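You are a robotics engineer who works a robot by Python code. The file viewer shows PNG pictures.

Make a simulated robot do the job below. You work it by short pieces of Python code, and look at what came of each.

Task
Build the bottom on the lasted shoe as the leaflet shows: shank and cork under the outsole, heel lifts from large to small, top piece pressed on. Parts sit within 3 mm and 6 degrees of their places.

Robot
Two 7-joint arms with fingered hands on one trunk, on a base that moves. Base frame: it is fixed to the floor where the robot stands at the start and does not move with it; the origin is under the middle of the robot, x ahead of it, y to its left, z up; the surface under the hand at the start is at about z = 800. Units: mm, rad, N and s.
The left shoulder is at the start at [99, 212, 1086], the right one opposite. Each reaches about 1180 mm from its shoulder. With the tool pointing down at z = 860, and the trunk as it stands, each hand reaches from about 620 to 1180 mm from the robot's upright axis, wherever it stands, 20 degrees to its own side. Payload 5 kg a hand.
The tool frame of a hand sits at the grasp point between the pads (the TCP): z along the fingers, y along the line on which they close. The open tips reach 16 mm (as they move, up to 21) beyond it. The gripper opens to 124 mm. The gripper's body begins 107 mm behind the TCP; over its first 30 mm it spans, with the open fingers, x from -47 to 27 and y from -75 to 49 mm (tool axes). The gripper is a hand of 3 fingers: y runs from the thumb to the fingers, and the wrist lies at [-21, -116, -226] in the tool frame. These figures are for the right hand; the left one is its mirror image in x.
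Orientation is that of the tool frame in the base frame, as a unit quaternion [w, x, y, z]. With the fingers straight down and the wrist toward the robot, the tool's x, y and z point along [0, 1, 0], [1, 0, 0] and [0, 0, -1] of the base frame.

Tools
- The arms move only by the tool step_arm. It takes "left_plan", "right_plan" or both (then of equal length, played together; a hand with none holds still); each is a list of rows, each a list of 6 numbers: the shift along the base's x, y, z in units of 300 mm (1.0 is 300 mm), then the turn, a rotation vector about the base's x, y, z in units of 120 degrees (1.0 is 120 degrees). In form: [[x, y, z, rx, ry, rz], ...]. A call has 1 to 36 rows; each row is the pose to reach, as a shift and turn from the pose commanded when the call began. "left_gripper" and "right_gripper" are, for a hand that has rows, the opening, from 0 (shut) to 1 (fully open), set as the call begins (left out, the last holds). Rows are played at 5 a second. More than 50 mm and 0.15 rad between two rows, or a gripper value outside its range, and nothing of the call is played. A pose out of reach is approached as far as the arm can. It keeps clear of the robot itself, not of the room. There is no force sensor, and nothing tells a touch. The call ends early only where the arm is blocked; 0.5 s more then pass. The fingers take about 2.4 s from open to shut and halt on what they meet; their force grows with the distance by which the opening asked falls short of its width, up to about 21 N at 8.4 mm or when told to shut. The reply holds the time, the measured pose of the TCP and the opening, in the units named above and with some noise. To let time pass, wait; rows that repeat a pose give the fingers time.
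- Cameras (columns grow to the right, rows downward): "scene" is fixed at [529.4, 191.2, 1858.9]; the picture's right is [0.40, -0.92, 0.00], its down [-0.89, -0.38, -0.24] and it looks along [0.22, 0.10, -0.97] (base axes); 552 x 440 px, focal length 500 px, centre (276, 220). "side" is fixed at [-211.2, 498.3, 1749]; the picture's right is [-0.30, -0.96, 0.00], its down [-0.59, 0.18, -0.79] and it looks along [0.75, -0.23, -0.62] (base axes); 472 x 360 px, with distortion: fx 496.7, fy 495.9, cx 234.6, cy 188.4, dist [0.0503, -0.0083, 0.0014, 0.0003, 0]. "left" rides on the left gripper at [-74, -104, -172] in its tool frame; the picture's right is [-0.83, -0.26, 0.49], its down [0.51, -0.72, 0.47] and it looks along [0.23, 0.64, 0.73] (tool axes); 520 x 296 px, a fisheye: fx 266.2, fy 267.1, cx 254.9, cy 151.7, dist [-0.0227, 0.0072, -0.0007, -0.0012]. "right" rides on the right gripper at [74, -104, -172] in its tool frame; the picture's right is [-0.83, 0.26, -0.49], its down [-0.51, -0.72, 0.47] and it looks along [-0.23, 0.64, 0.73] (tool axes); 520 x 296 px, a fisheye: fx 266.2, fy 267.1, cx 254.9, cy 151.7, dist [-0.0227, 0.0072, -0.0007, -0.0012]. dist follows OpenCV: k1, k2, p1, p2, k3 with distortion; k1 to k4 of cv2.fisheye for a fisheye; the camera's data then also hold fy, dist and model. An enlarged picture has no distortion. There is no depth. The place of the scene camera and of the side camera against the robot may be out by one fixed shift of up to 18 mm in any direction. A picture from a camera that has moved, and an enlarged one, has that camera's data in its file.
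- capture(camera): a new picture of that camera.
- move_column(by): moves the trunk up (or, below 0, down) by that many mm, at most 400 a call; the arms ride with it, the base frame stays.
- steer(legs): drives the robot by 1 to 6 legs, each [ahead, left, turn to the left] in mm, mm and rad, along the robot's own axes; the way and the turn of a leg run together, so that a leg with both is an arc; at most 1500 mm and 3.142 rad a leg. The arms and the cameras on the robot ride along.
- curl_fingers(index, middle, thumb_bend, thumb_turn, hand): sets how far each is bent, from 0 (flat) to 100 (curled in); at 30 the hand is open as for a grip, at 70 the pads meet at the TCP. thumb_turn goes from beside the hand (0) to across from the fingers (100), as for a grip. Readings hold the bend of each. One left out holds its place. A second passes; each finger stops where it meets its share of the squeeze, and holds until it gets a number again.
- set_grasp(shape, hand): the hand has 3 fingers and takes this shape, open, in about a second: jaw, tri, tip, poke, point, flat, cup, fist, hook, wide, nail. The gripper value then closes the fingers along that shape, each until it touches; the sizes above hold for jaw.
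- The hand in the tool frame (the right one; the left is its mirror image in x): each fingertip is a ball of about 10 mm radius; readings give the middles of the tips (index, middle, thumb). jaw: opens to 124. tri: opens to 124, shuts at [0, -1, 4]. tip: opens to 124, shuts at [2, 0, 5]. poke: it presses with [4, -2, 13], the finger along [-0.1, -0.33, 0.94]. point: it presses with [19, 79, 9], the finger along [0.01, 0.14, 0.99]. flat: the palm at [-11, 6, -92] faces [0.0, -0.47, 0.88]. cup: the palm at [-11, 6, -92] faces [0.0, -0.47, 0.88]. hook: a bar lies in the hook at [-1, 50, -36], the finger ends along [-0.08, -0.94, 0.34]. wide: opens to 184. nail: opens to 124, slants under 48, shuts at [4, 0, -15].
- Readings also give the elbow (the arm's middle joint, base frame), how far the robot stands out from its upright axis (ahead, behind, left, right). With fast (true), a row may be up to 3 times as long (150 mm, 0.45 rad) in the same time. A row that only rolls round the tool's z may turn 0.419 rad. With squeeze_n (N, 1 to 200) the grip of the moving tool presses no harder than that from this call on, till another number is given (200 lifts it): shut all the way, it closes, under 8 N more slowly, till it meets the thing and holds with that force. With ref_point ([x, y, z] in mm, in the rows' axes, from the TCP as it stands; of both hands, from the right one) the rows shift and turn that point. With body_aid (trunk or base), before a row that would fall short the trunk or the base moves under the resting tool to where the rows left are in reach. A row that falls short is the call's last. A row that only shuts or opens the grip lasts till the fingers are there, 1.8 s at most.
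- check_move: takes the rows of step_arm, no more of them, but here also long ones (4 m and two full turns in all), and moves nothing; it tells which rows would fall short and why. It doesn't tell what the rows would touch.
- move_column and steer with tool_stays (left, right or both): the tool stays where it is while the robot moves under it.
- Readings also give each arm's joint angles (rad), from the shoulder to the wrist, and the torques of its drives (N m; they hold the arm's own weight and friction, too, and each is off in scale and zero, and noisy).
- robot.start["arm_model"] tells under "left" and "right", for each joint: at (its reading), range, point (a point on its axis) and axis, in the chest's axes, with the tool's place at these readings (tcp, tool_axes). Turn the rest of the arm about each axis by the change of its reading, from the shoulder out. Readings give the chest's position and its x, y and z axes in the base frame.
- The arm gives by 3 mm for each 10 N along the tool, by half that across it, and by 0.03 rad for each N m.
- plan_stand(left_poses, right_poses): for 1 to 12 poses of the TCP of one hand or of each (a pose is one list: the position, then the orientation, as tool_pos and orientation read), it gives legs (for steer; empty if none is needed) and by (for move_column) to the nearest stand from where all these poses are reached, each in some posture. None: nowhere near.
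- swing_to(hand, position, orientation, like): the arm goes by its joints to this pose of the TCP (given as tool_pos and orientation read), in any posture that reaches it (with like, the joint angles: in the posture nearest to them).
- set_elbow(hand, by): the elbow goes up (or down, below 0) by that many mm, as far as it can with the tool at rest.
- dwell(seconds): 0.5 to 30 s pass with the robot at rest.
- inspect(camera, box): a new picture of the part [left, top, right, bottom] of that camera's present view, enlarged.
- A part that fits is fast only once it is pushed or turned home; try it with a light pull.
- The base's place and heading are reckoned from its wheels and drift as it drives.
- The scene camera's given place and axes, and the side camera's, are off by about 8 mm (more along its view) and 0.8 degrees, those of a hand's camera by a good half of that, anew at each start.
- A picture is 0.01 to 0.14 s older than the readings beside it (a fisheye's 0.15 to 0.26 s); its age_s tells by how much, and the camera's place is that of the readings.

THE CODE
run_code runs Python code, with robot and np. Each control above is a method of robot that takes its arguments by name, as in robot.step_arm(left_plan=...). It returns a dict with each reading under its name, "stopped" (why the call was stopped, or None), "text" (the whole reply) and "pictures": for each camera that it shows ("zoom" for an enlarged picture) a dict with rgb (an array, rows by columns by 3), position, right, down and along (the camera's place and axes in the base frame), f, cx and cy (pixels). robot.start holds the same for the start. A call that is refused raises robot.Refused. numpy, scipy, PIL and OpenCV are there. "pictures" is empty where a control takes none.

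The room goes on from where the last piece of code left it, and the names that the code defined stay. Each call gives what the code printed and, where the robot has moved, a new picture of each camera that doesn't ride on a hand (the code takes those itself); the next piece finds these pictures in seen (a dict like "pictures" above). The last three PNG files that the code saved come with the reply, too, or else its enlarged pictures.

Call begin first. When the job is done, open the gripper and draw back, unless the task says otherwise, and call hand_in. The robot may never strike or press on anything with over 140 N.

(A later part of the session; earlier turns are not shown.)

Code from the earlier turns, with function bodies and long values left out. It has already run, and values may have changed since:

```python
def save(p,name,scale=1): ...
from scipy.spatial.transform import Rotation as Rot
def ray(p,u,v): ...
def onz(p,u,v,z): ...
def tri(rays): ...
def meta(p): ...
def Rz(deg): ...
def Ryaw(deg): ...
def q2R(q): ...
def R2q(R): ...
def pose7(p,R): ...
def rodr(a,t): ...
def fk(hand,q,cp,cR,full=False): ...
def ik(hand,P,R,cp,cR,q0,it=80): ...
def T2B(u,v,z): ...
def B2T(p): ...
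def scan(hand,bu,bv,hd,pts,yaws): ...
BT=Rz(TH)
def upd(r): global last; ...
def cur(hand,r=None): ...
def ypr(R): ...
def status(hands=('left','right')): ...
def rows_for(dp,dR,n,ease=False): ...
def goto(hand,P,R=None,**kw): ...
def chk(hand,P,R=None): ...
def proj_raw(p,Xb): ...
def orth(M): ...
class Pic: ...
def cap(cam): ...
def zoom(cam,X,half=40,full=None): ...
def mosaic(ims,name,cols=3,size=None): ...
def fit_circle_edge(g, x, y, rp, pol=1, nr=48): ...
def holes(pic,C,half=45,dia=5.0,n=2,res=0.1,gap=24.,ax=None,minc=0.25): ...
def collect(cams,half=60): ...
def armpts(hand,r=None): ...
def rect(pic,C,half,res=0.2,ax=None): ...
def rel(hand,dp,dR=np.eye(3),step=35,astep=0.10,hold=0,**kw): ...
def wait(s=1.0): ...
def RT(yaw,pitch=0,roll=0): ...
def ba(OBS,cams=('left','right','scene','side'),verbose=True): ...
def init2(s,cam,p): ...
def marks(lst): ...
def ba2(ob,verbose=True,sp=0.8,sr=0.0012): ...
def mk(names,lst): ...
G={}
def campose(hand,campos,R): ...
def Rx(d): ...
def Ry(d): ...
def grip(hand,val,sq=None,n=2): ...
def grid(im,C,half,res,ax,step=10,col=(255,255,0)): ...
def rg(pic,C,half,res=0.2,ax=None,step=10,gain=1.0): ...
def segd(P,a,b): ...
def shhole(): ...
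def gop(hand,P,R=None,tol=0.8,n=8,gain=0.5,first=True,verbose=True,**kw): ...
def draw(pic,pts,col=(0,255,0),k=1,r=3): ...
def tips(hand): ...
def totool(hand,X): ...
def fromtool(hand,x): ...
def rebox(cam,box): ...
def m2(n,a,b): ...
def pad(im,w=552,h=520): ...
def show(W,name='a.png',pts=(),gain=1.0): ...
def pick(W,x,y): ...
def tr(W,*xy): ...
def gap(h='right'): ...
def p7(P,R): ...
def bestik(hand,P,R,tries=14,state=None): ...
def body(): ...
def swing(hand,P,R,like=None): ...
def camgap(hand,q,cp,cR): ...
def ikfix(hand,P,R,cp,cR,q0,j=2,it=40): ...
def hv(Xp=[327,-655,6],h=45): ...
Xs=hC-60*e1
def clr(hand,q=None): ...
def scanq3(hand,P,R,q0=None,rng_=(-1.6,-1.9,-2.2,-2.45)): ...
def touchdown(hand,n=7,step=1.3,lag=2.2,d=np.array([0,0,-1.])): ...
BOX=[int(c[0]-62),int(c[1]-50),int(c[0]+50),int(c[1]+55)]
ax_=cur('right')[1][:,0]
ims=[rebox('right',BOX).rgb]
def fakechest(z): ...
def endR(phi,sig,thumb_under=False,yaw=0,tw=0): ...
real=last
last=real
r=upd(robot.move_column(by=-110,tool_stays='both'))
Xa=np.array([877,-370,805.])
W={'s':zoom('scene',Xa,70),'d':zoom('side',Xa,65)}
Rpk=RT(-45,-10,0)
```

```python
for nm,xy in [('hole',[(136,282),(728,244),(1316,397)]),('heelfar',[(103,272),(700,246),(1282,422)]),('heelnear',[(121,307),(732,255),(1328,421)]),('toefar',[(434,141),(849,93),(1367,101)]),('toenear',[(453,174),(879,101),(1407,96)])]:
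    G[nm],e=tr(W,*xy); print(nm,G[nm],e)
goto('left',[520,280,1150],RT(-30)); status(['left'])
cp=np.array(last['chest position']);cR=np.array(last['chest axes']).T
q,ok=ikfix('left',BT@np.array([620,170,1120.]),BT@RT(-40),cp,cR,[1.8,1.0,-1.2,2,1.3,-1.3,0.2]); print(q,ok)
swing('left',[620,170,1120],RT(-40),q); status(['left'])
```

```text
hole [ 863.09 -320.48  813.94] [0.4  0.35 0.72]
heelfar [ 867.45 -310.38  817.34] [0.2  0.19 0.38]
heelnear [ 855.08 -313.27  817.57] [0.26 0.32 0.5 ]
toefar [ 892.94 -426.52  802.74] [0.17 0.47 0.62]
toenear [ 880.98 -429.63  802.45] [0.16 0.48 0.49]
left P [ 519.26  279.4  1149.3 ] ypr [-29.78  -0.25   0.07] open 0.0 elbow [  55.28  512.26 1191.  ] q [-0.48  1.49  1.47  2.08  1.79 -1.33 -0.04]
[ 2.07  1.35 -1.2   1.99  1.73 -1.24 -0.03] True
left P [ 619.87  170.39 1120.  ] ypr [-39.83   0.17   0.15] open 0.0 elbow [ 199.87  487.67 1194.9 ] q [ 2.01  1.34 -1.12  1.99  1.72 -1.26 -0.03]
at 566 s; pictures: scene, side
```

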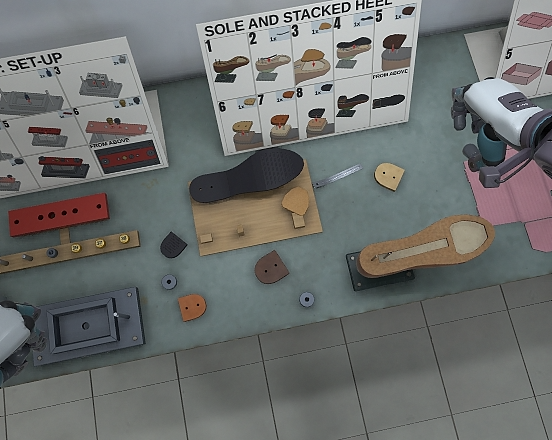

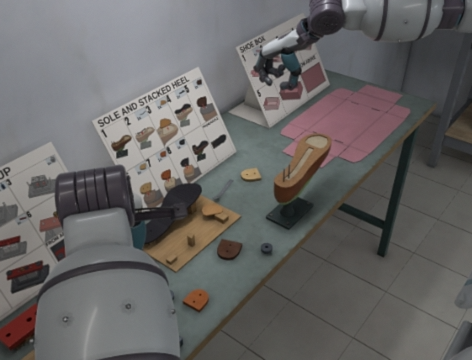

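```python
Rpk=RT(-40,-8,0); tl=np.array(last['left_fingertips'][0]); Xp=np.array([863.3,-326.0,812.5]); Ppk=Xp-Rpk@tl; print(Ppk)
goto('left',[780,-150,1020],Rpk); goto('left',Ppk+[0,0,100],Rpk); status(['left']); gop('left',Ppk+[0,0,22],Rpk,step=20,tol=1); print(clr('left'),tips('left')); status(['left'])
W={'l':zoom('left',Xp+[5,-20,0],70),'r':zoom('right',Xp+[5,-10,20],70),'s':zoom('scene',Xp,90)}; W={k:v for k,v in W.items() if v is not None}; show(W,gain=1.3,pts=[tips('left')[0]]); print(W.keys())
```

```text
[ 864.21 -321.8   815.96]
left P [ 866.72 -321.01  916.9 ] ypr [-39.77  -8.03   0.13] open 0.0 elbow [ 510.43  148.25 1096.6 ] q [ 1.88  0.32 -1.37  1.38  1.04 -0.92  0.42]
it 5 err [-0.19  0.22  0.94] [-0.02 -0.23  0.33]
{'fore': 133, 'drum': 106, 'hand': 107, 'cam': 63} [array([ 863.15, -325.79,  835.44]), array([ 862.7 , -303.63,  894.01]), array([ 850.14, -322.04,  887.19])]
left P [ 864.02 -321.58  838.9 ] ypr [-39.69  -8.19   0.14] open 0.0 elbow [ 498.59  141.94 1054.5 ] q [ 1.79  0.31 -1.4   1.34  0.96 -0.83  0.43]
dict_keys(['l', 'r', 's'])
at 578 s; pictures: scene, side, a.png
```

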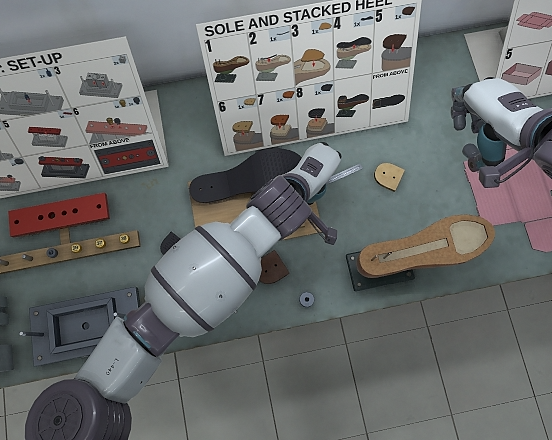

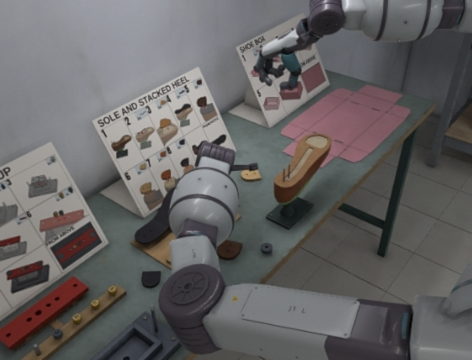

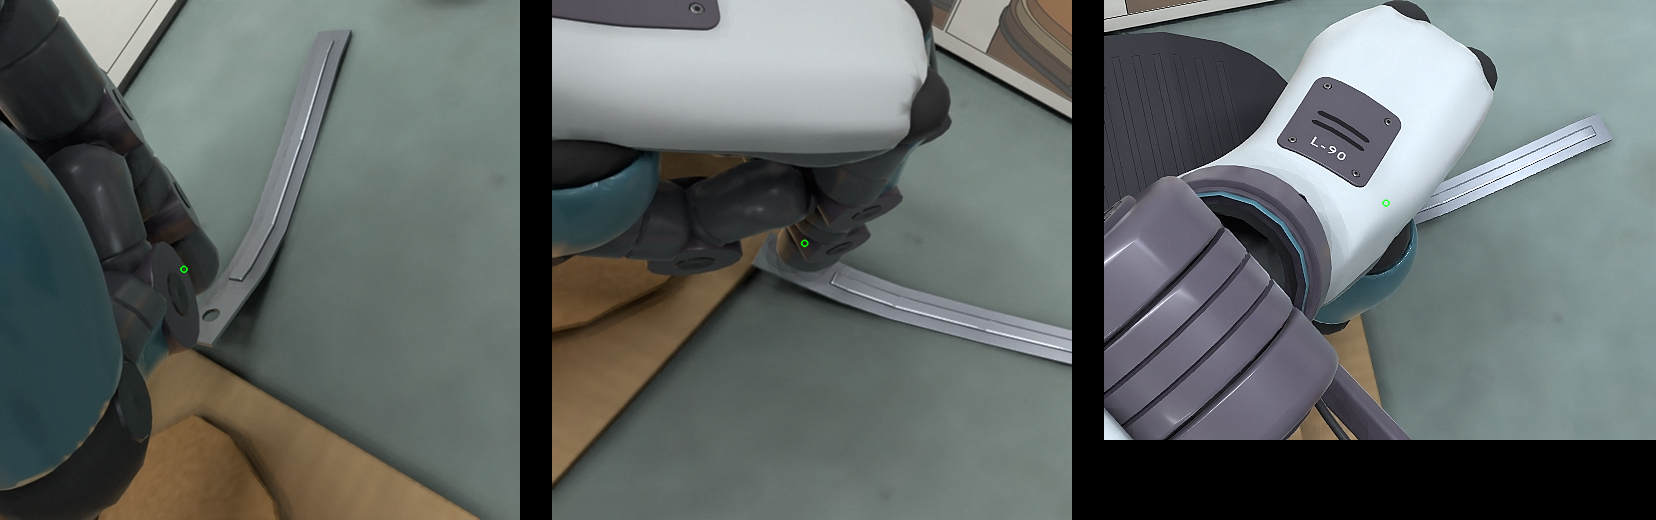

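```python
gop('left',Ppk+[0,0,12],Rpk,step=4,tol=1,n=3); gop('left',Ppk+[0,0,3],Rpk,step=2,tol=1.2,n=2)
touchdown('left',n=5,step=1.3,lag=1.8)
Xt=np.array([882,-405,828.])
W={'l':zoom('left',Xt+[-5,25,-8],70),'r':zoom('right',Xt+[-5,25,-8],65),'s':zoom('scene',Xt,45)}; show(W,gain=1.3)
```

```text
it 0 err [-0.74  0.48 -0.96] [ 0.18  0.22 -0.33]
it 1 err [ 1.32  1.   -1.06] [0.14 0.36 0.23]
cmd 1.3 got 0.4 [ 865.19 -320.93  817.5 ] [-5.7, 0.7, 3.4] [-9.1, -3.4, -49.3] [48.6  -0.45  6.17 -0.55  1.04]
cmd 2.6 got -0.2 [ 864.62 -322.84  818.1 ] [-3.6, 1.9, 3.8] [-9.1, -3.4, -49.3] [46.02  0.16  5.37 -0.28  0.35]
at 586 s; pictures: scene, side, a.png
```

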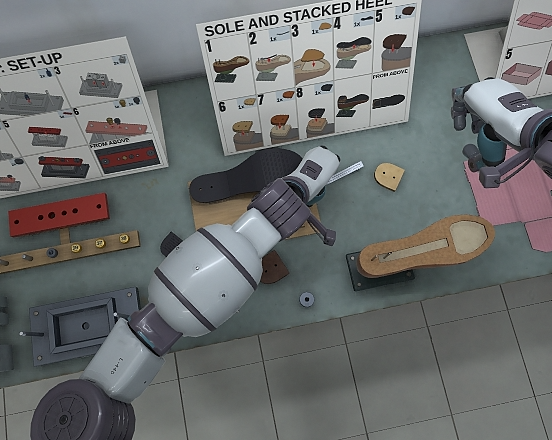

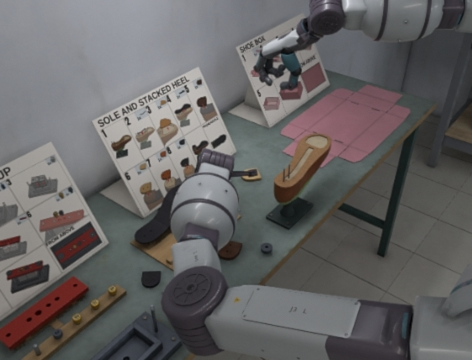

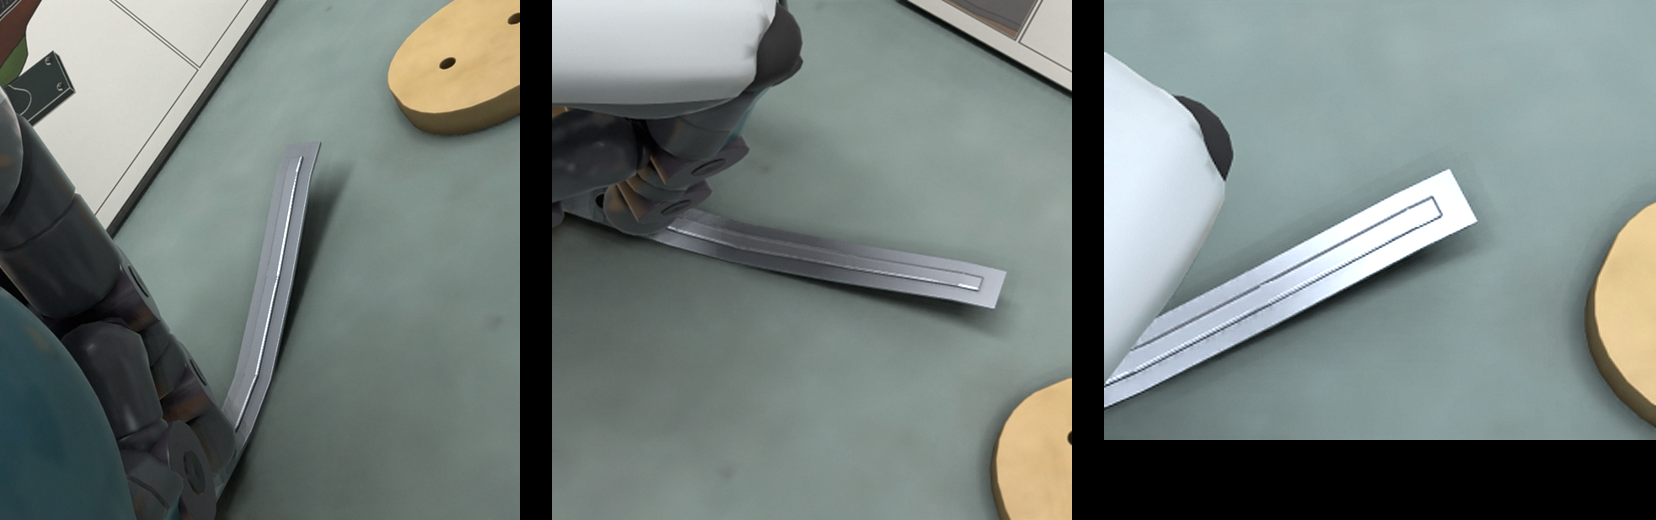

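```python
for nm,xy in [('toefar',[(288,145),(1006,271),(1450,169)]),('toenear',[(321,142),(995,308),(1477,221)])]:
    G[nm],e=tr(W,*xy); print(nm,G[nm],e)
print(tips('left')[0],last['left_joint torques'])
```

```text
toefar [ 893.42 -425.22  817.81] [0.31 0.75 0.45]
toenear [ 881.56 -428.11  817.13] [0.11 0.62 0.63]
[ 864.17 -327.15  814.61] [46.02, 0.16, 15.37, 5.37, -0.28, 0.35, 0.16]
at 586 s; pictures: none, as the robot has not moved
```

```python
rel('left',[0,0,12],step=3); wait(.5)
Ppk2=Ppk+[-4,7.5,0]
gop('left',Ppk2+[0,0,13],Rpk,step=4,tol=1,n=4); gop('left',Ppk2+[0,0,3],Rpk,step=2,tol=1.2,n=2)
touchdown('left',n=5,step=1.3,lag=2.0)
W={'l':zoom('left',Xt+[-5,25,-3],70),'r':zoom('right',Xt+[-5,25,-8],65),'s':zoom('scene',Xt,45)}; show(W,gain=1.3)
```

```text
it 3 err [-0.75  0.57 -0.96] [0.28 0.14 0.16]
it 1 err [ 0.6   0.25 -0.16] [ 0.07  0.21 -0.34]
cmd 1.3 got 0.6 [ 860.21 -315.46  818.2 ] [-4.3, 2.3, 3.3] [-8.9, -4.1, -49.8] [49.    0.81  6.41 -0.46  0.88]
cmd 2.6 got 1.1 [ 860.3  -315.52  817.7 ] [-3.9, 1.5, 4.3] [-8.9, -5.4, -50.3] [47.49  0.38  6.7  -0.4   0.86]
cmd 3.9 got 1.2 [ 860.19 -315.32  817.6 ] [-3.9, 1.5, 4.3] [-8.9, -5.4, -50.3] [46.68  1.57  6.17 -0.45  0.27]
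at 600 s; pictures: scene, side, a.png
```

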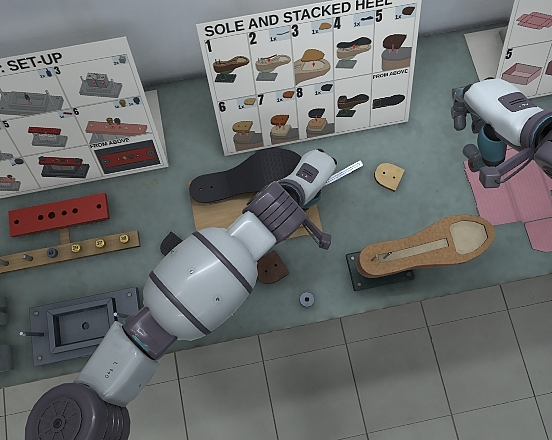

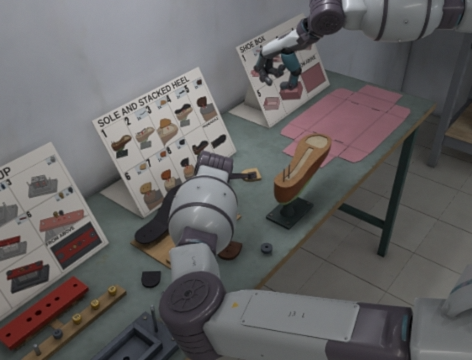

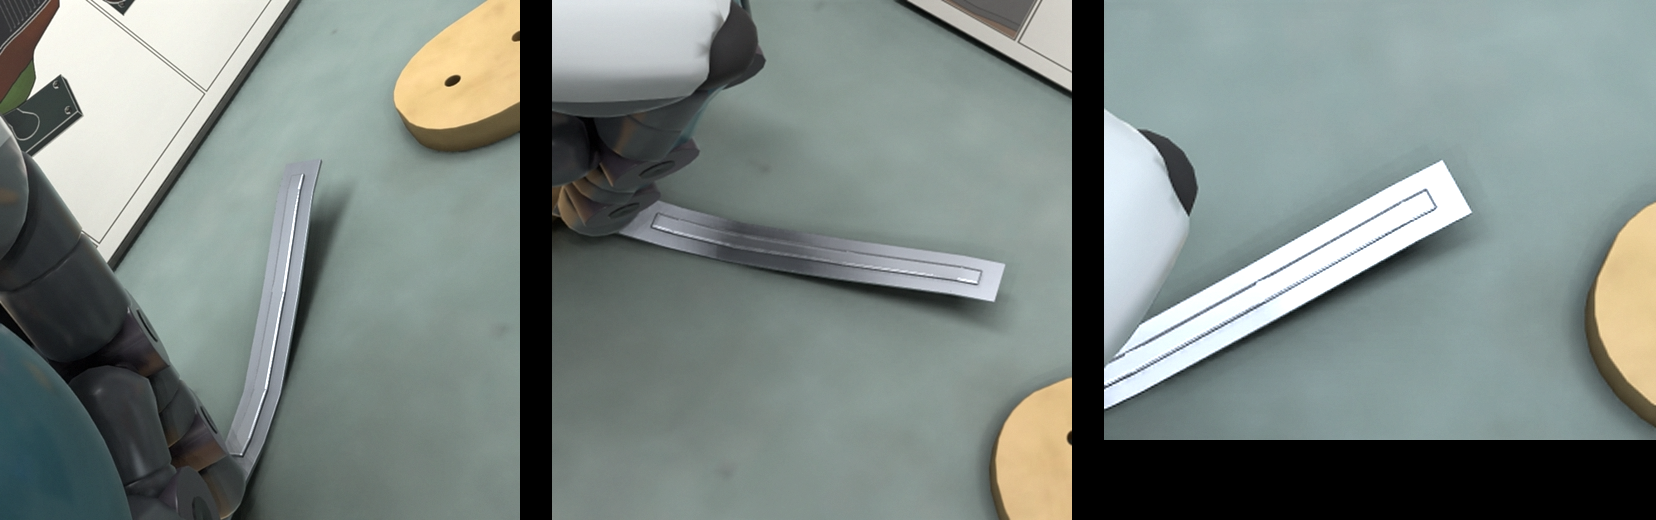

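```python
for nm,xy in [('toefar',[(290,162),(1005,264),(1443,160)]),('toenear',[(322,159),(995,301),(1472,212)]),('rib0',[(243,456),(652,228)])]:
    G[nm],e=tr(W,*xy); print(nm,G[nm],e)
print('board edge',W['l'].onz(0,0,0) is None, [pick(W,*p)[0].onz(*pick(W,*p)[1:],808) for p in [(260,520-1)]])
s=Pic('scene',seen['scene']); z=zoom('scene',[800,-300,808],40); print(z.onz(276,220,808))
mosaic([rg(z,[800,-300,808],30,0.12,None,5)],'a.png')
```

```text
toefar [ 894.56 -423.99  819.82] [0.7  0.67 0.13]
toenear [ 882.96 -427.13  818.76] [0.11 0.52 0.43]
rib0 [ 863.47 -332.35  802.72] [0.09 0.09]
board edge False [array([ 843.78, -317.6 ,  808.  ])]
[ 799.48 -299.7   808.  ]
at 600 s; pictures: a.png
```

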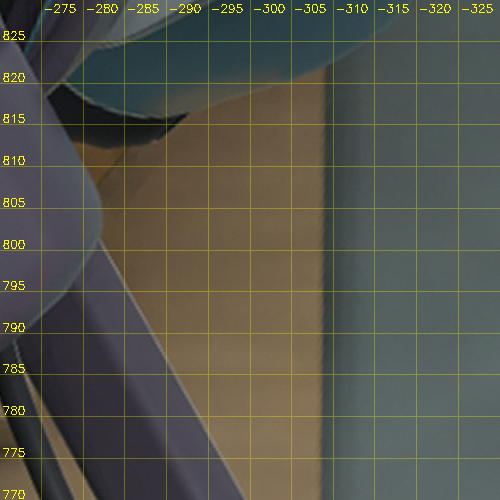

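```python
rel('left',[0,0,1.0]); rel('left',[1,-10,-1.5],step=2); wait(.5); print(cur('left')[0])
touchdown('left',n=5,step=1.2,lag=1.6)
Xt=np.array([885,-412,830.])
W={'l':zoom('left',Xt+[-5,25,-3],70),'r':zoom('right',Xt+[-5,25,-8],65),'s':zoom('scene',Xt,45)}; show(W,gain=1.1)
```

```text
[ 860.09 -322.89  814.5 ]
cmd 1.2 got 0.5 [ 860.01 -322.84  814.  ] [-4.3, 3.7, 5.7] [-9.3, -4.4, -49.8] [47.21 -0.44  6.43 -0.26  0.97]
cmd 2.4 got 0.6 [ 860.01 -322.84  813.9 ] [-4.3, 3.7, 5.7] [-9.3, -4.4, -49.8] [45.45  0.06  6.36 -0.4   0.72]
at 605 s; pictures: scene, side, a.png
```

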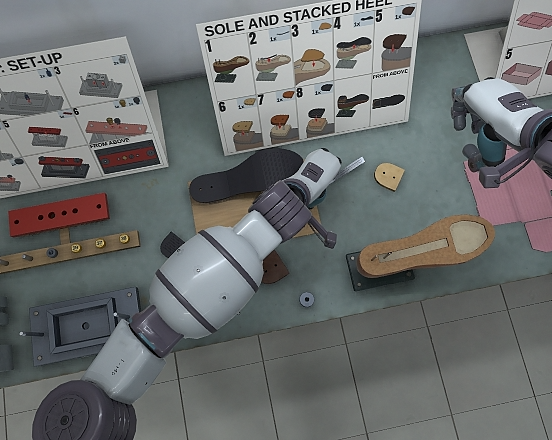

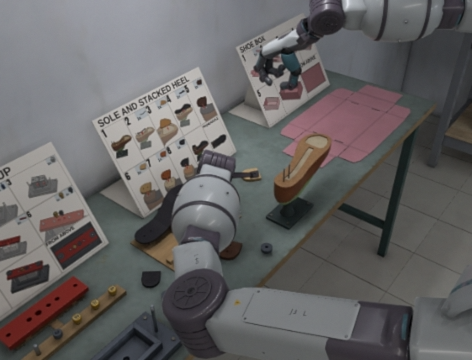

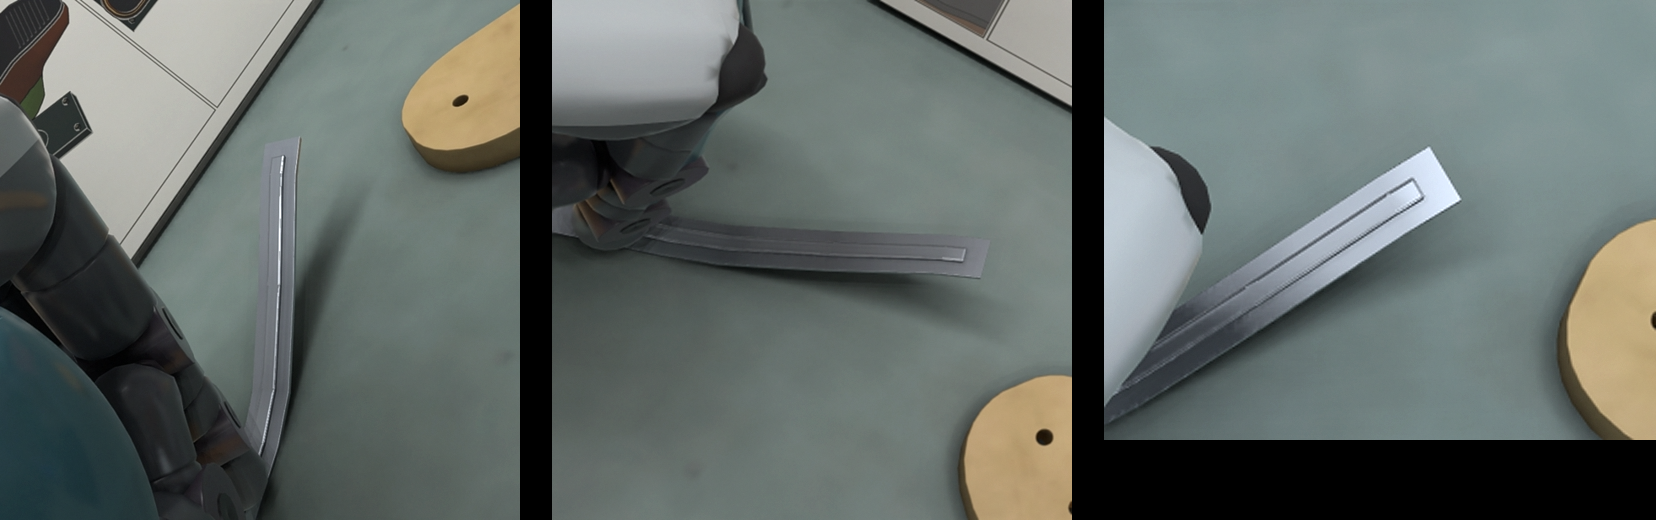

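```python
for nm,xy in [('toefar',[(264,143),(989,240),(1429,148)]),('toenear',[(301,136),(981,278),(1461,200)]),('ribend',[(284,155),(963,261),(1423,196)])]:
    G[nm],e=tr(W,*xy); print(nm,G[nm],e)
hC=(G['toefar']+G['toenear'])/2; w_=G['toefar']-G['toenear']; print('yaw by end',np.degrees(np.arctan2(w_[1],w_[0])))
# kink edge points (scene ray on its expected height)
k1=pick(W,1181,301); k2=pick(W,1200,362); print(k1[0].onz(*k1[1:],809),k2[0].onz(*k2[1:],809))
yaw_sh=15.0
upd(robot.set_grasp(shape='tip',hand='right')); grip('right',0.16,sq=200,n=6); print(gap())
```

```text
toefar [ 895.31 -424.41  838.07] [0.08 0.02 0.06]
toenear [ 883.67 -428.4   836.94] [0.41 0.25 0.25]
ribend [ 886.25 -421.3   836.3 ] [0.33 0.16 0.2 ]
yaw by end 18.923095942107402
[ 883.69 -374.28  809.  ] [ 870.15 -374.92  809.  ]
(41.34, [[1.9, 20.1, 5.1], [-13.3, -4.0, -57.1], [0.5, -21.2, 4.1]], [63.0, 93.0, 64.0, 100.0])
at 610 s; pictures: scene, side
```

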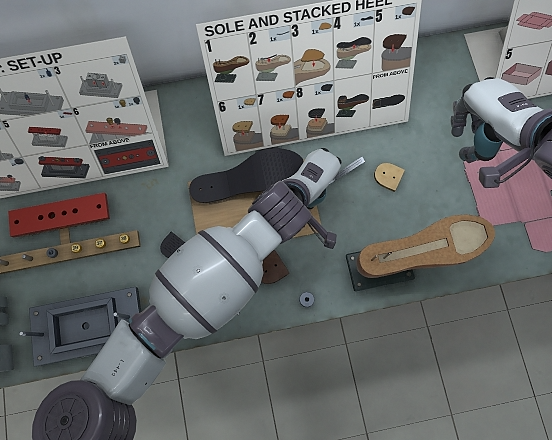

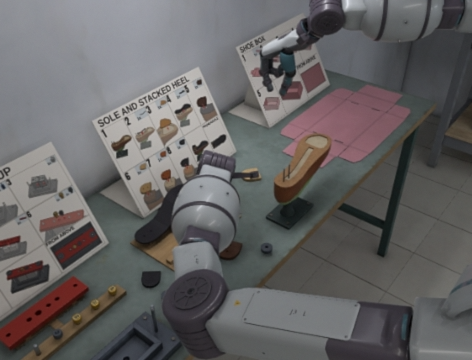

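```python
Re=endR(93,31,yaw=14.9,tw=6); Xe=np.array([885.0,-409.5,830.9]); Pe=Xe-Re@np.array([2.3,0.5,4.5]); bdir=Rz(14.9)@np.array([0,np.cos(np.radians(25.4)),-np.sin(np.radians(25.4))]); print(Pe,ypr(Re))
scanq3('right',Pe,Re,[2.1,0.5,-2.2,0.8,2.5,-1.2,1.4],(-1.9,-2.2,-2.4)); scanq3('right',Pe-60*bdir,Re,[2.1,0.5,-2.2,0.8,2.5,-1.2,1.4],(-2.2,))
grip('right',0.08,n=3)
print(chk('right',[860,-500,1020],Re))
goto('right',[860,-500,1020],Re,astep=0.08); status(['right']); print(clr('right'))
```

```text
[ 883.48 -413.39  833.79] [-86.72  58.79  -6.96]
True [ 2.06  0.55 -1.9   0.82  2.19 -1.34  1.56] elbow [ 475. -616. 1164.] {'fore': 43, 'drum': 116, 'hand': 126, 'cam': 161} 110
True [ 2.17  0.5  -2.2   0.82  2.45 -1.26  1.49] elbow [ 484. -600. 1200.] {'fore': 55, 'drum': 116, 'hand': 126, 'cam': 161} 110
True [ 2.23  0.45 -2.4   0.82  2.64 -1.22  1.42] elbow [ 490. -583. 1222.] {'fore': 62, 'drum': 116, 'hand': 126, 'cam': 161} 110
True [ 2.16  0.5  -2.2   0.67  2.48 -1.37  1.39] elbow [ 485. -597. 1197.] {'fore': 80, 'drum': 143, 'hand': 150, 'cam': 188} 110
every row is in reach
right fingertips at the last pose, as now bent (base frame): [[995.0, 73.0, 1003.0], [1016.0, 32.0, 1054.0], [984.0, 82.0, 1030.0]]
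right P [ 860.59 -499.7  1018.8 ] ypr [-85.98  58.88  -6.62] open 9.9 elbow [ 436.21 -672.57 1259.2 ] q [ 2.32  0.69 -1.94  0.91  2.23 -1.56  1.57]
{'fore': 201, 'drum': 206, 'hand': 149, 'cam': 251}
at 616 s; pictures: scene, side
```

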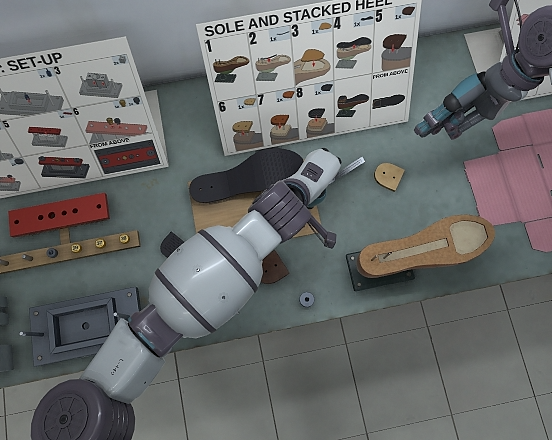

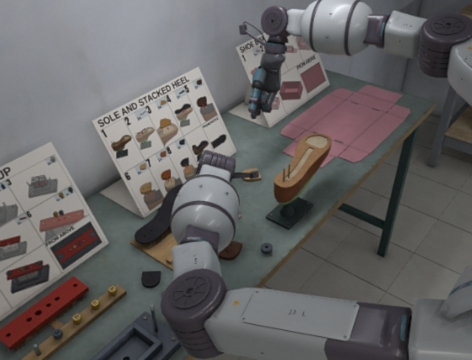

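```python
goto('right',Pe-50*bdir+[0,0,60],Re); print(clr('right')); status(['right'])
gop('right',Pe-35*bdir+[0,0,1],Re,step=15,tol=0.9); print(clr('right'),tips('right')); status()
Xv=Xe-12*bdir
W={'l':zoom('left',Xv,45),'r':zoom('right',Xv,45),'s':zoom('scene',Xv,45)}; W={k:v for k,v in W.items() if v is not None}; show(W,gain=1.2,pts=[G['toefar'],G['toenear'],Xe,tips('right')[0],tips('right')[2]])
```

```text
{'fore': 113, 'drum': 162, 'hand': 151, 'cam': 207}
right P [ 897.03 -457.63  916.3 ] ypr [-87.11  58.86  -7.68] open 9.9 elbow [ 473.71 -616.2  1199.7 ] q [ 2.15  0.56 -1.9   0.73  2.22 -1.48  1.51]
it 1 err [-0.63 -0.57 -0.2 ] [-0.06 -0.26 -0.29]
{'fore': 61, 'drum': 129, 'hand': 138, 'cam': 174} [array([ 893.79, -447.64,  833.93]), array([ 887.9 , -492.09,  883.5 ]), array([ 889.54, -432.46,  860.6 ])]
left P [ 861.76 -324.88  815.1 ] ypr [-40.15  -8.13  -0.24] open 0.0 elbow [ 498.02  140.75 1039.  ] q [ 1.78  0.31 -1.41  1.33  0.96 -0.81  0.42]
right P [ 890.98 -444.52  849.6 ] ypr [-86.59  58.72  -6.46] open 9.9 elbow [ 473.43 -619.27 1173.7 ] q [ 2.1   0.56 -1.95  0.77  2.24 -1.37  1.51]
at 621 s; pictures: scene, side, a.png
```

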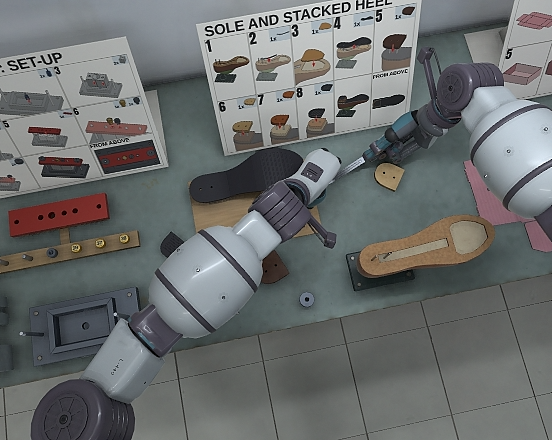

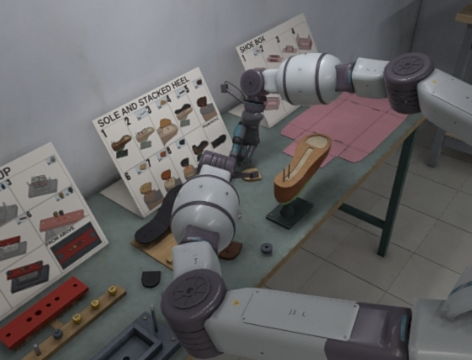

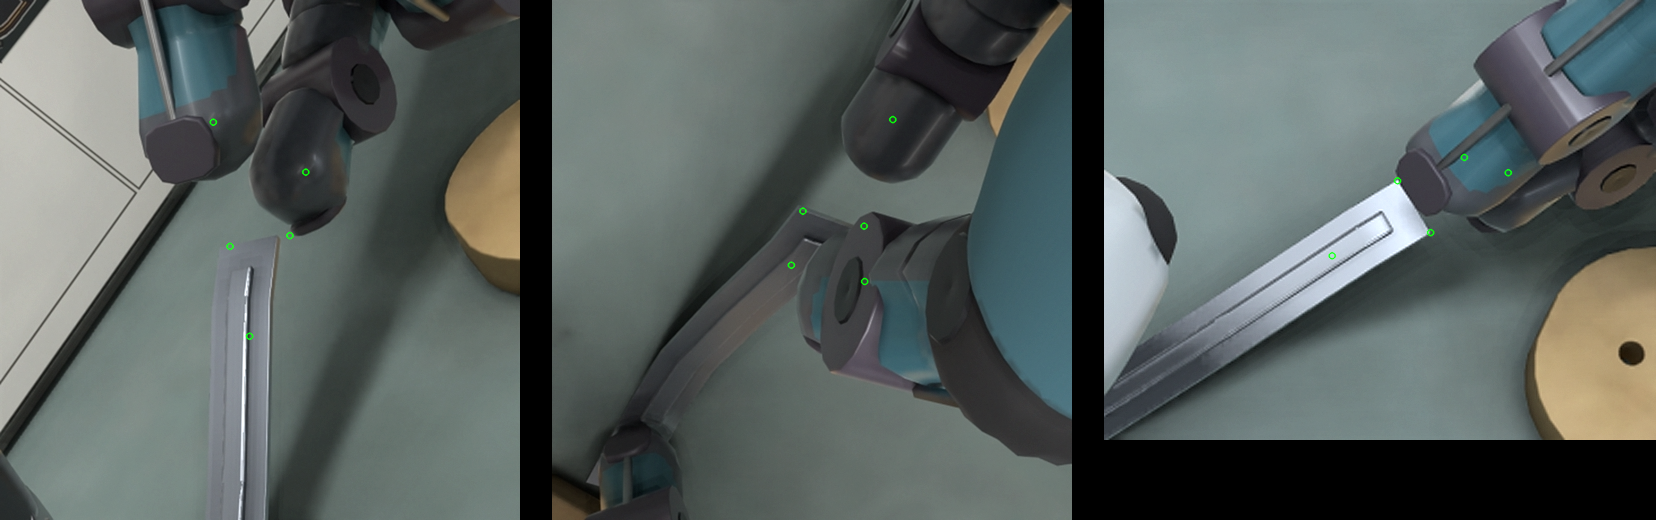

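```python
gop('right',Pe-14*bdir+[0,0,0.5],Re,step=6,tol=1,n=3); gop('right',Pe,Re,step=5,tol=0.7,n=6); print(clr('right'),tips('right'))
Xv=Xe
W={'l':zoom('left',Xv,40),'r':zoom('right',Xv,40),'s':zoom('scene',Xv,40)}; show(W,gain=1.2,pts=[G['toefar'],G['toenear'],Xe,tips('right')[0],tips('right')[2]])
```

```text
it 1 err [ 0.56 -0.74 -0.39] [-0.    0.12  0.21]
it 5 err [ 0.74 -1.17  1.91] [-0.49  0.29  0.14]
{'fore': 45, 'drum': 118, 'hand': 127, 'cam': 163} [array([ 886.91, -417.78,  820.03]), array([ 880.92, -462.29,  870.43]), array([ 882.79, -402.43,  846.63])]
at 632 s; pictures: scene, side, a.png
```

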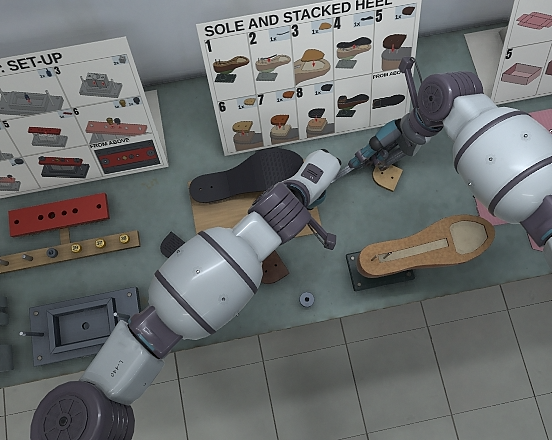

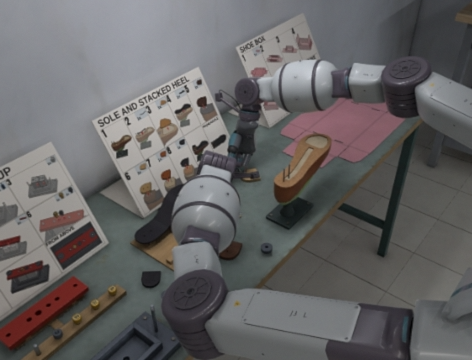

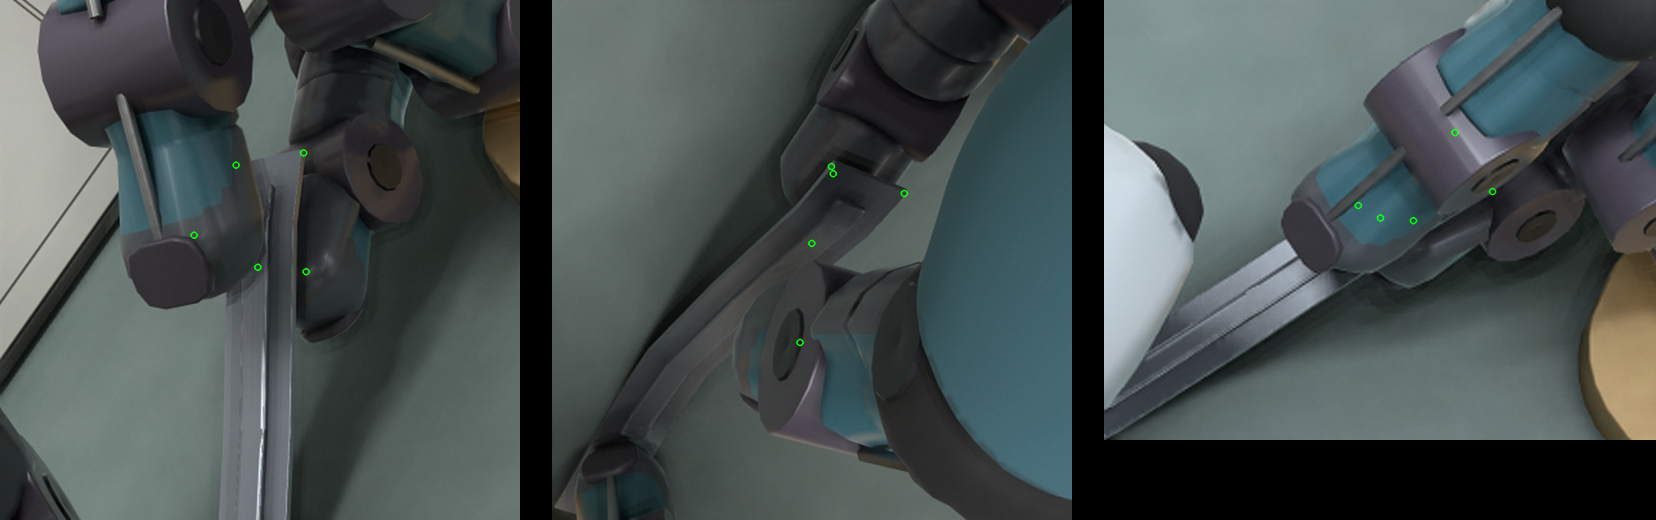

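```python
rel('right',[0,0.5,-1.2],hold=1)
grip('right',0,sq=10,n=6); wait(1); print(gap(),tips('right'),cur('right')[0])
c=cap('right').proj(fromtool('right',[2,0,45])); BOX=[int(c[0]-48),int(c[1]-48),int(c[0]+48),int(c[1]+48)]; i0=rebox('right',BOX); l0=zoom('left',Xe,40)
rel('left',[-2,6,25],step=8); wait(.5); i1=rebox('right',BOX)
rel('right',[2,-6,18],step=5); wait(1); i2=rebox('right',BOX); print(gap())
W={'i0':i0,'i1':i1,'i2':i2,'l0':l0,'l':zoom('left',fromtool('right',[2,0,5]),40),'s':zoom('scene',fromtool('right',[2,0,25]),50)}; show(W,gain=1.3)
```

```text
(17.52, [[2.9, 9.1, 5.6], [-12.3, -4.4, -70.7], [0.4, -8.1, 3.4]], [70.0, 100.0, 70.0, 100.0]) [array([ 885.44, -416.14,  816.96]), array([ 883.39, -476.73,  867.56]), array([ 882.83, -409.81,  833.09])] [ 883.28 -416.82  827.8 ]
(17.89, [[4.5, 9.2, 4.8], [-13.2, -3.0, -70.5], [0.1, -8.1, 3.6]], [69.0, 100.0, 70.0, 100.0])
at 640 s; pictures: scene, side, a.png
```

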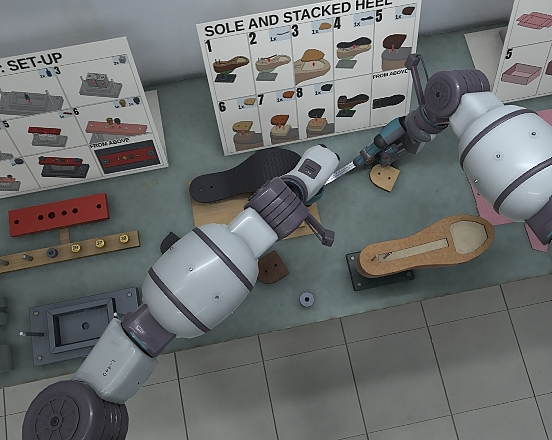

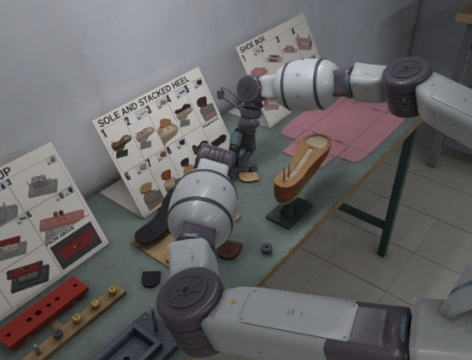

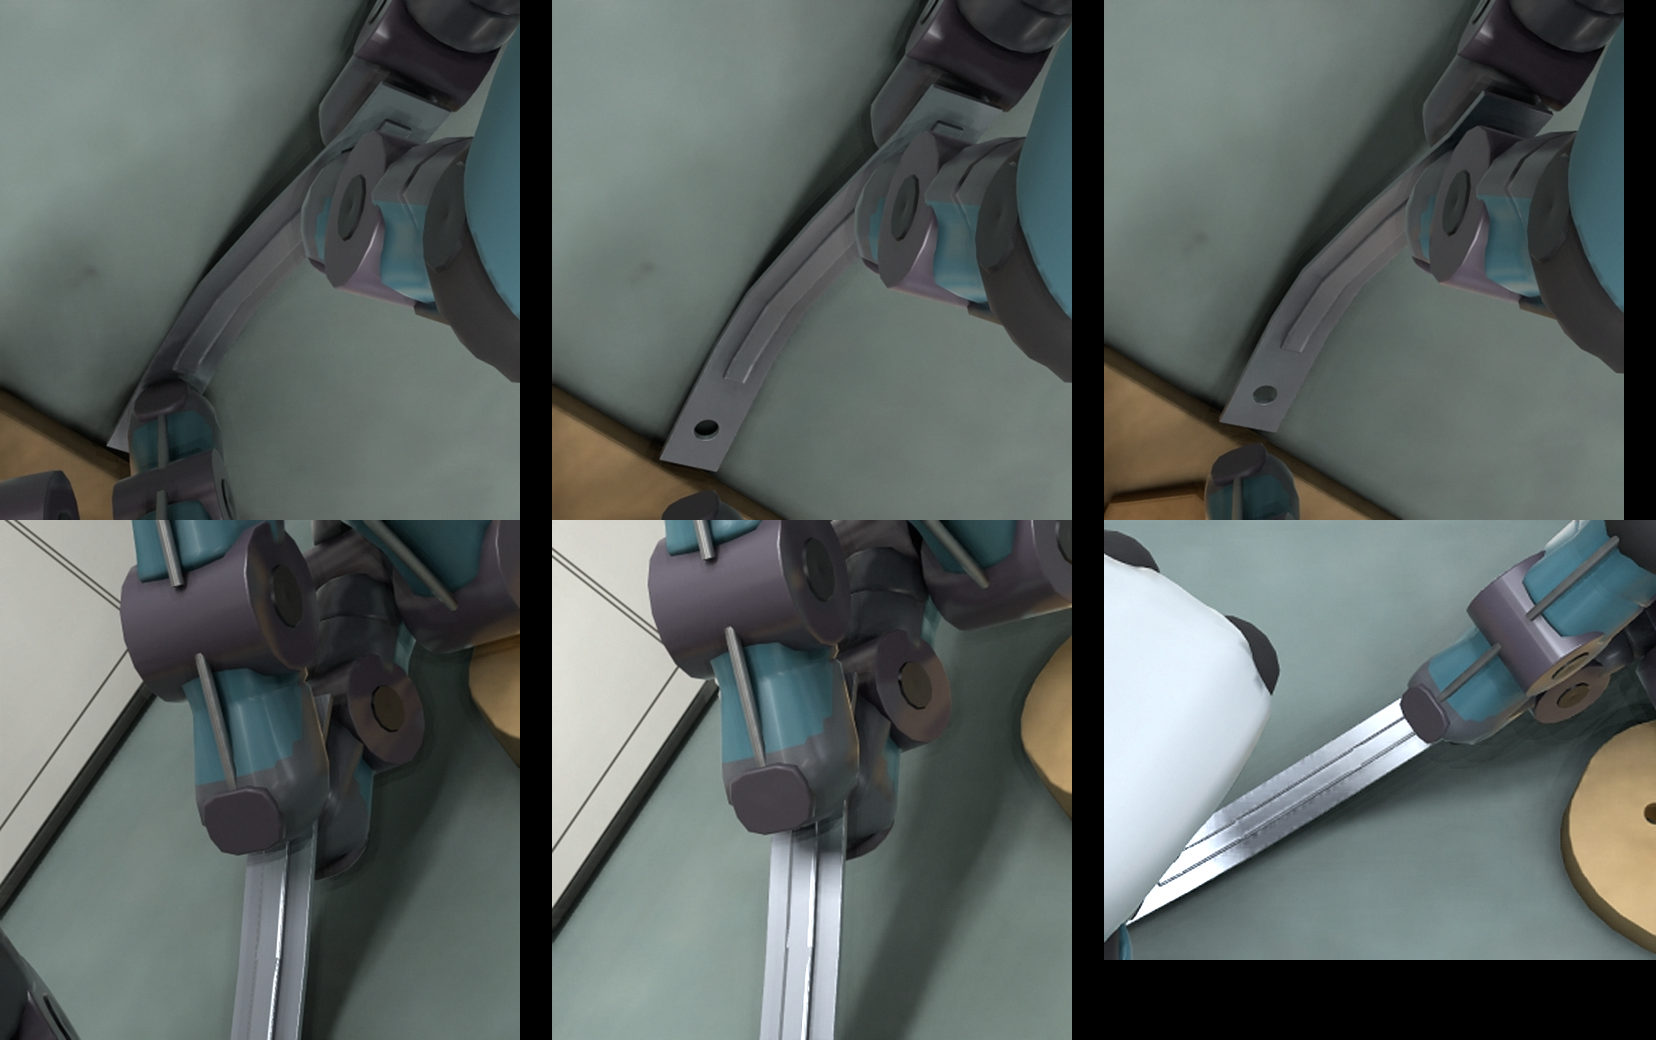

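```python
rel('left',[-20,30,110]); goto('left',[760,-130,1020],RT(-50,-10,0))
rel('right',[0,0,22],step=6); wait(1); ims=[rebox('right',BOX).rgb]; print(gap())
for k in range(2):
    for d in ([0,0,25],[0,-25,0],[0,25,0],[-25,0,0],[25,0,0],[0,0,-25]): rel('right',d,step=35)
    wait(25); ims.append(rebox('right',BOX).rgb); print(gap())
mosaic(ims,'a.png',3)
```

```text
(17.3, [[2.4, 10.2, 5.3], [-13.2, -3.0, -70.5], [-0.2, -6.7, 2.7]], [68.0, 100.0, 70.0, 100.0])
(17.9, [[4.1, 9.2, 6.1], [-13.2, -3.0, -70.5], [-0.2, -7.8, 2.5]], [70.0, 100.0, 71.0, 100.0])
(17.33, [[2.7, 8.6, 4.9], [-13.2, -3.0, -70.5], [0.1, -8.5, 3.9]], [69.0, 100.0, 70.0, 100.0])
at 708 s; pictures: scene, side, a.png
```

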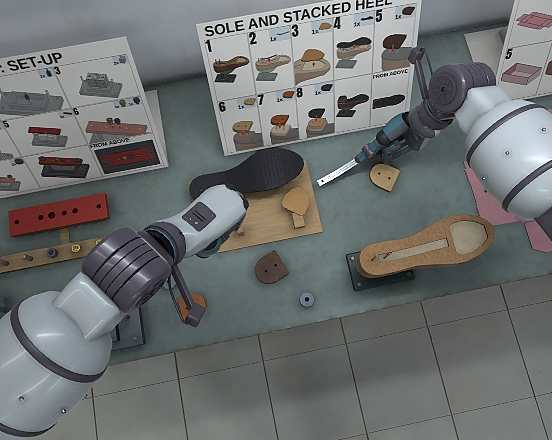

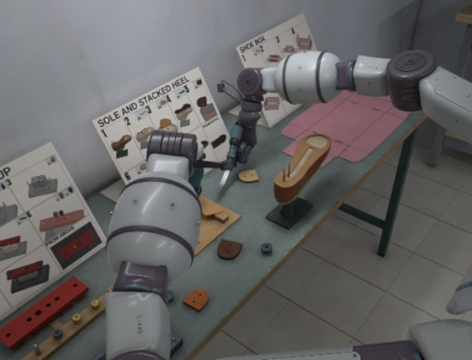

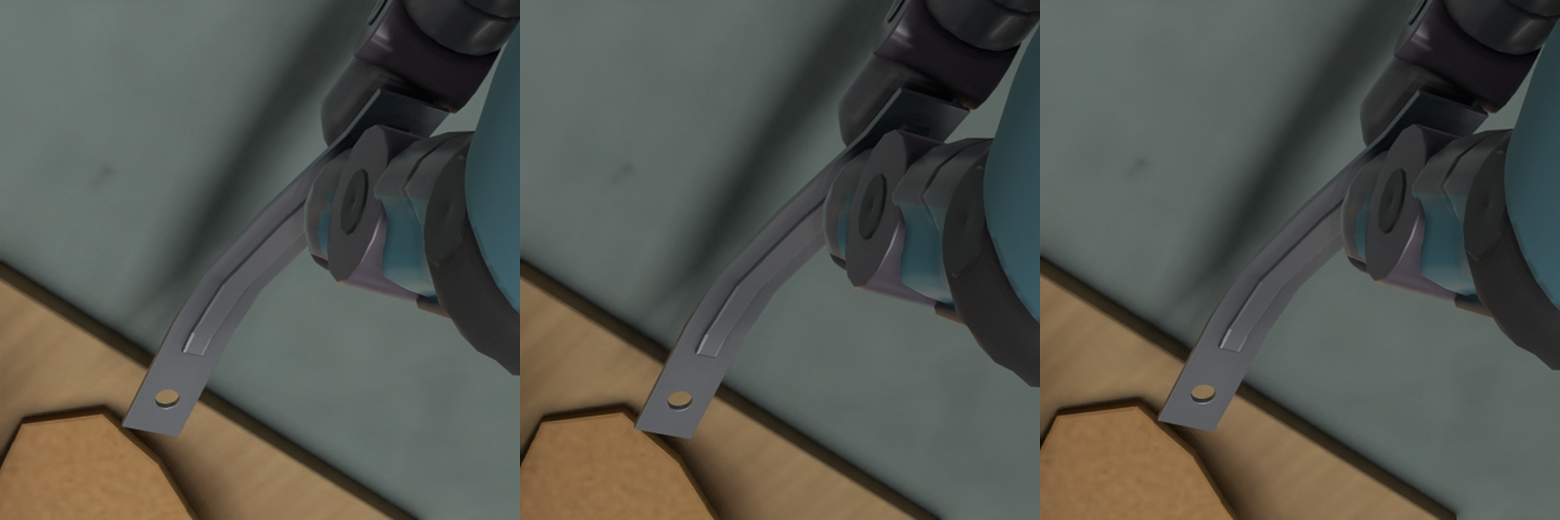

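```python
Pobs,Robs=campose('left',[668,-150,1075],Rx(-4)@RT(-62,-35,0)); print(Pobs,ypr(Robs)); print(chk('left',Pobs,Robs).split('\n')[0])
rel('right',[-10,-40,110],step=20)
goto('left',Pobs,Robs); wait(1); status(); print(clr('left'))
Xh=fromtool('right',[2,-2,88]); print(Xh)
W={'r':rebox('right',BOX),'l':zoom('left',Xh,50),'s':zoom('scene',fromtool('right',[2,0,55]),55),'d':zoom('side',fromtool('right',[2,0,55]),55)}; W={k:v for k,v in W.items() if v is not None}; show(W,gain=1.2); print(W.keys())
```

```text
[ 819.65 -282.94 1002.86] [-60.56 -38.51  -2.4 ]
every row is in reach
left P [ 819.71 -284.7  1000.9 ] ypr [-60.31 -38.73  -2.72] open 0.0 elbow [ 446.97  260.9  1025.5 ] q [ 1.7   0.57 -1.14  1.61  1.56 -0.47 -0.29]
right P [ 875.82 -456.92  974.1 ] ypr [-86.67  60.08  -7.22] open 0.0 elbow [ 454.77 -649.53 1235.1 ] q [ 2.28  0.63 -1.95  0.89  2.26 -1.5   1.58]
{'fore': 268, 'drum': 222, 'hand': 164, 'cam': 213}
[ 862.31 -380.69  932.17]
dict_keys(['r', 'l', 's', 'd'])
at 713 s; pictures: scene, side, a.png
```

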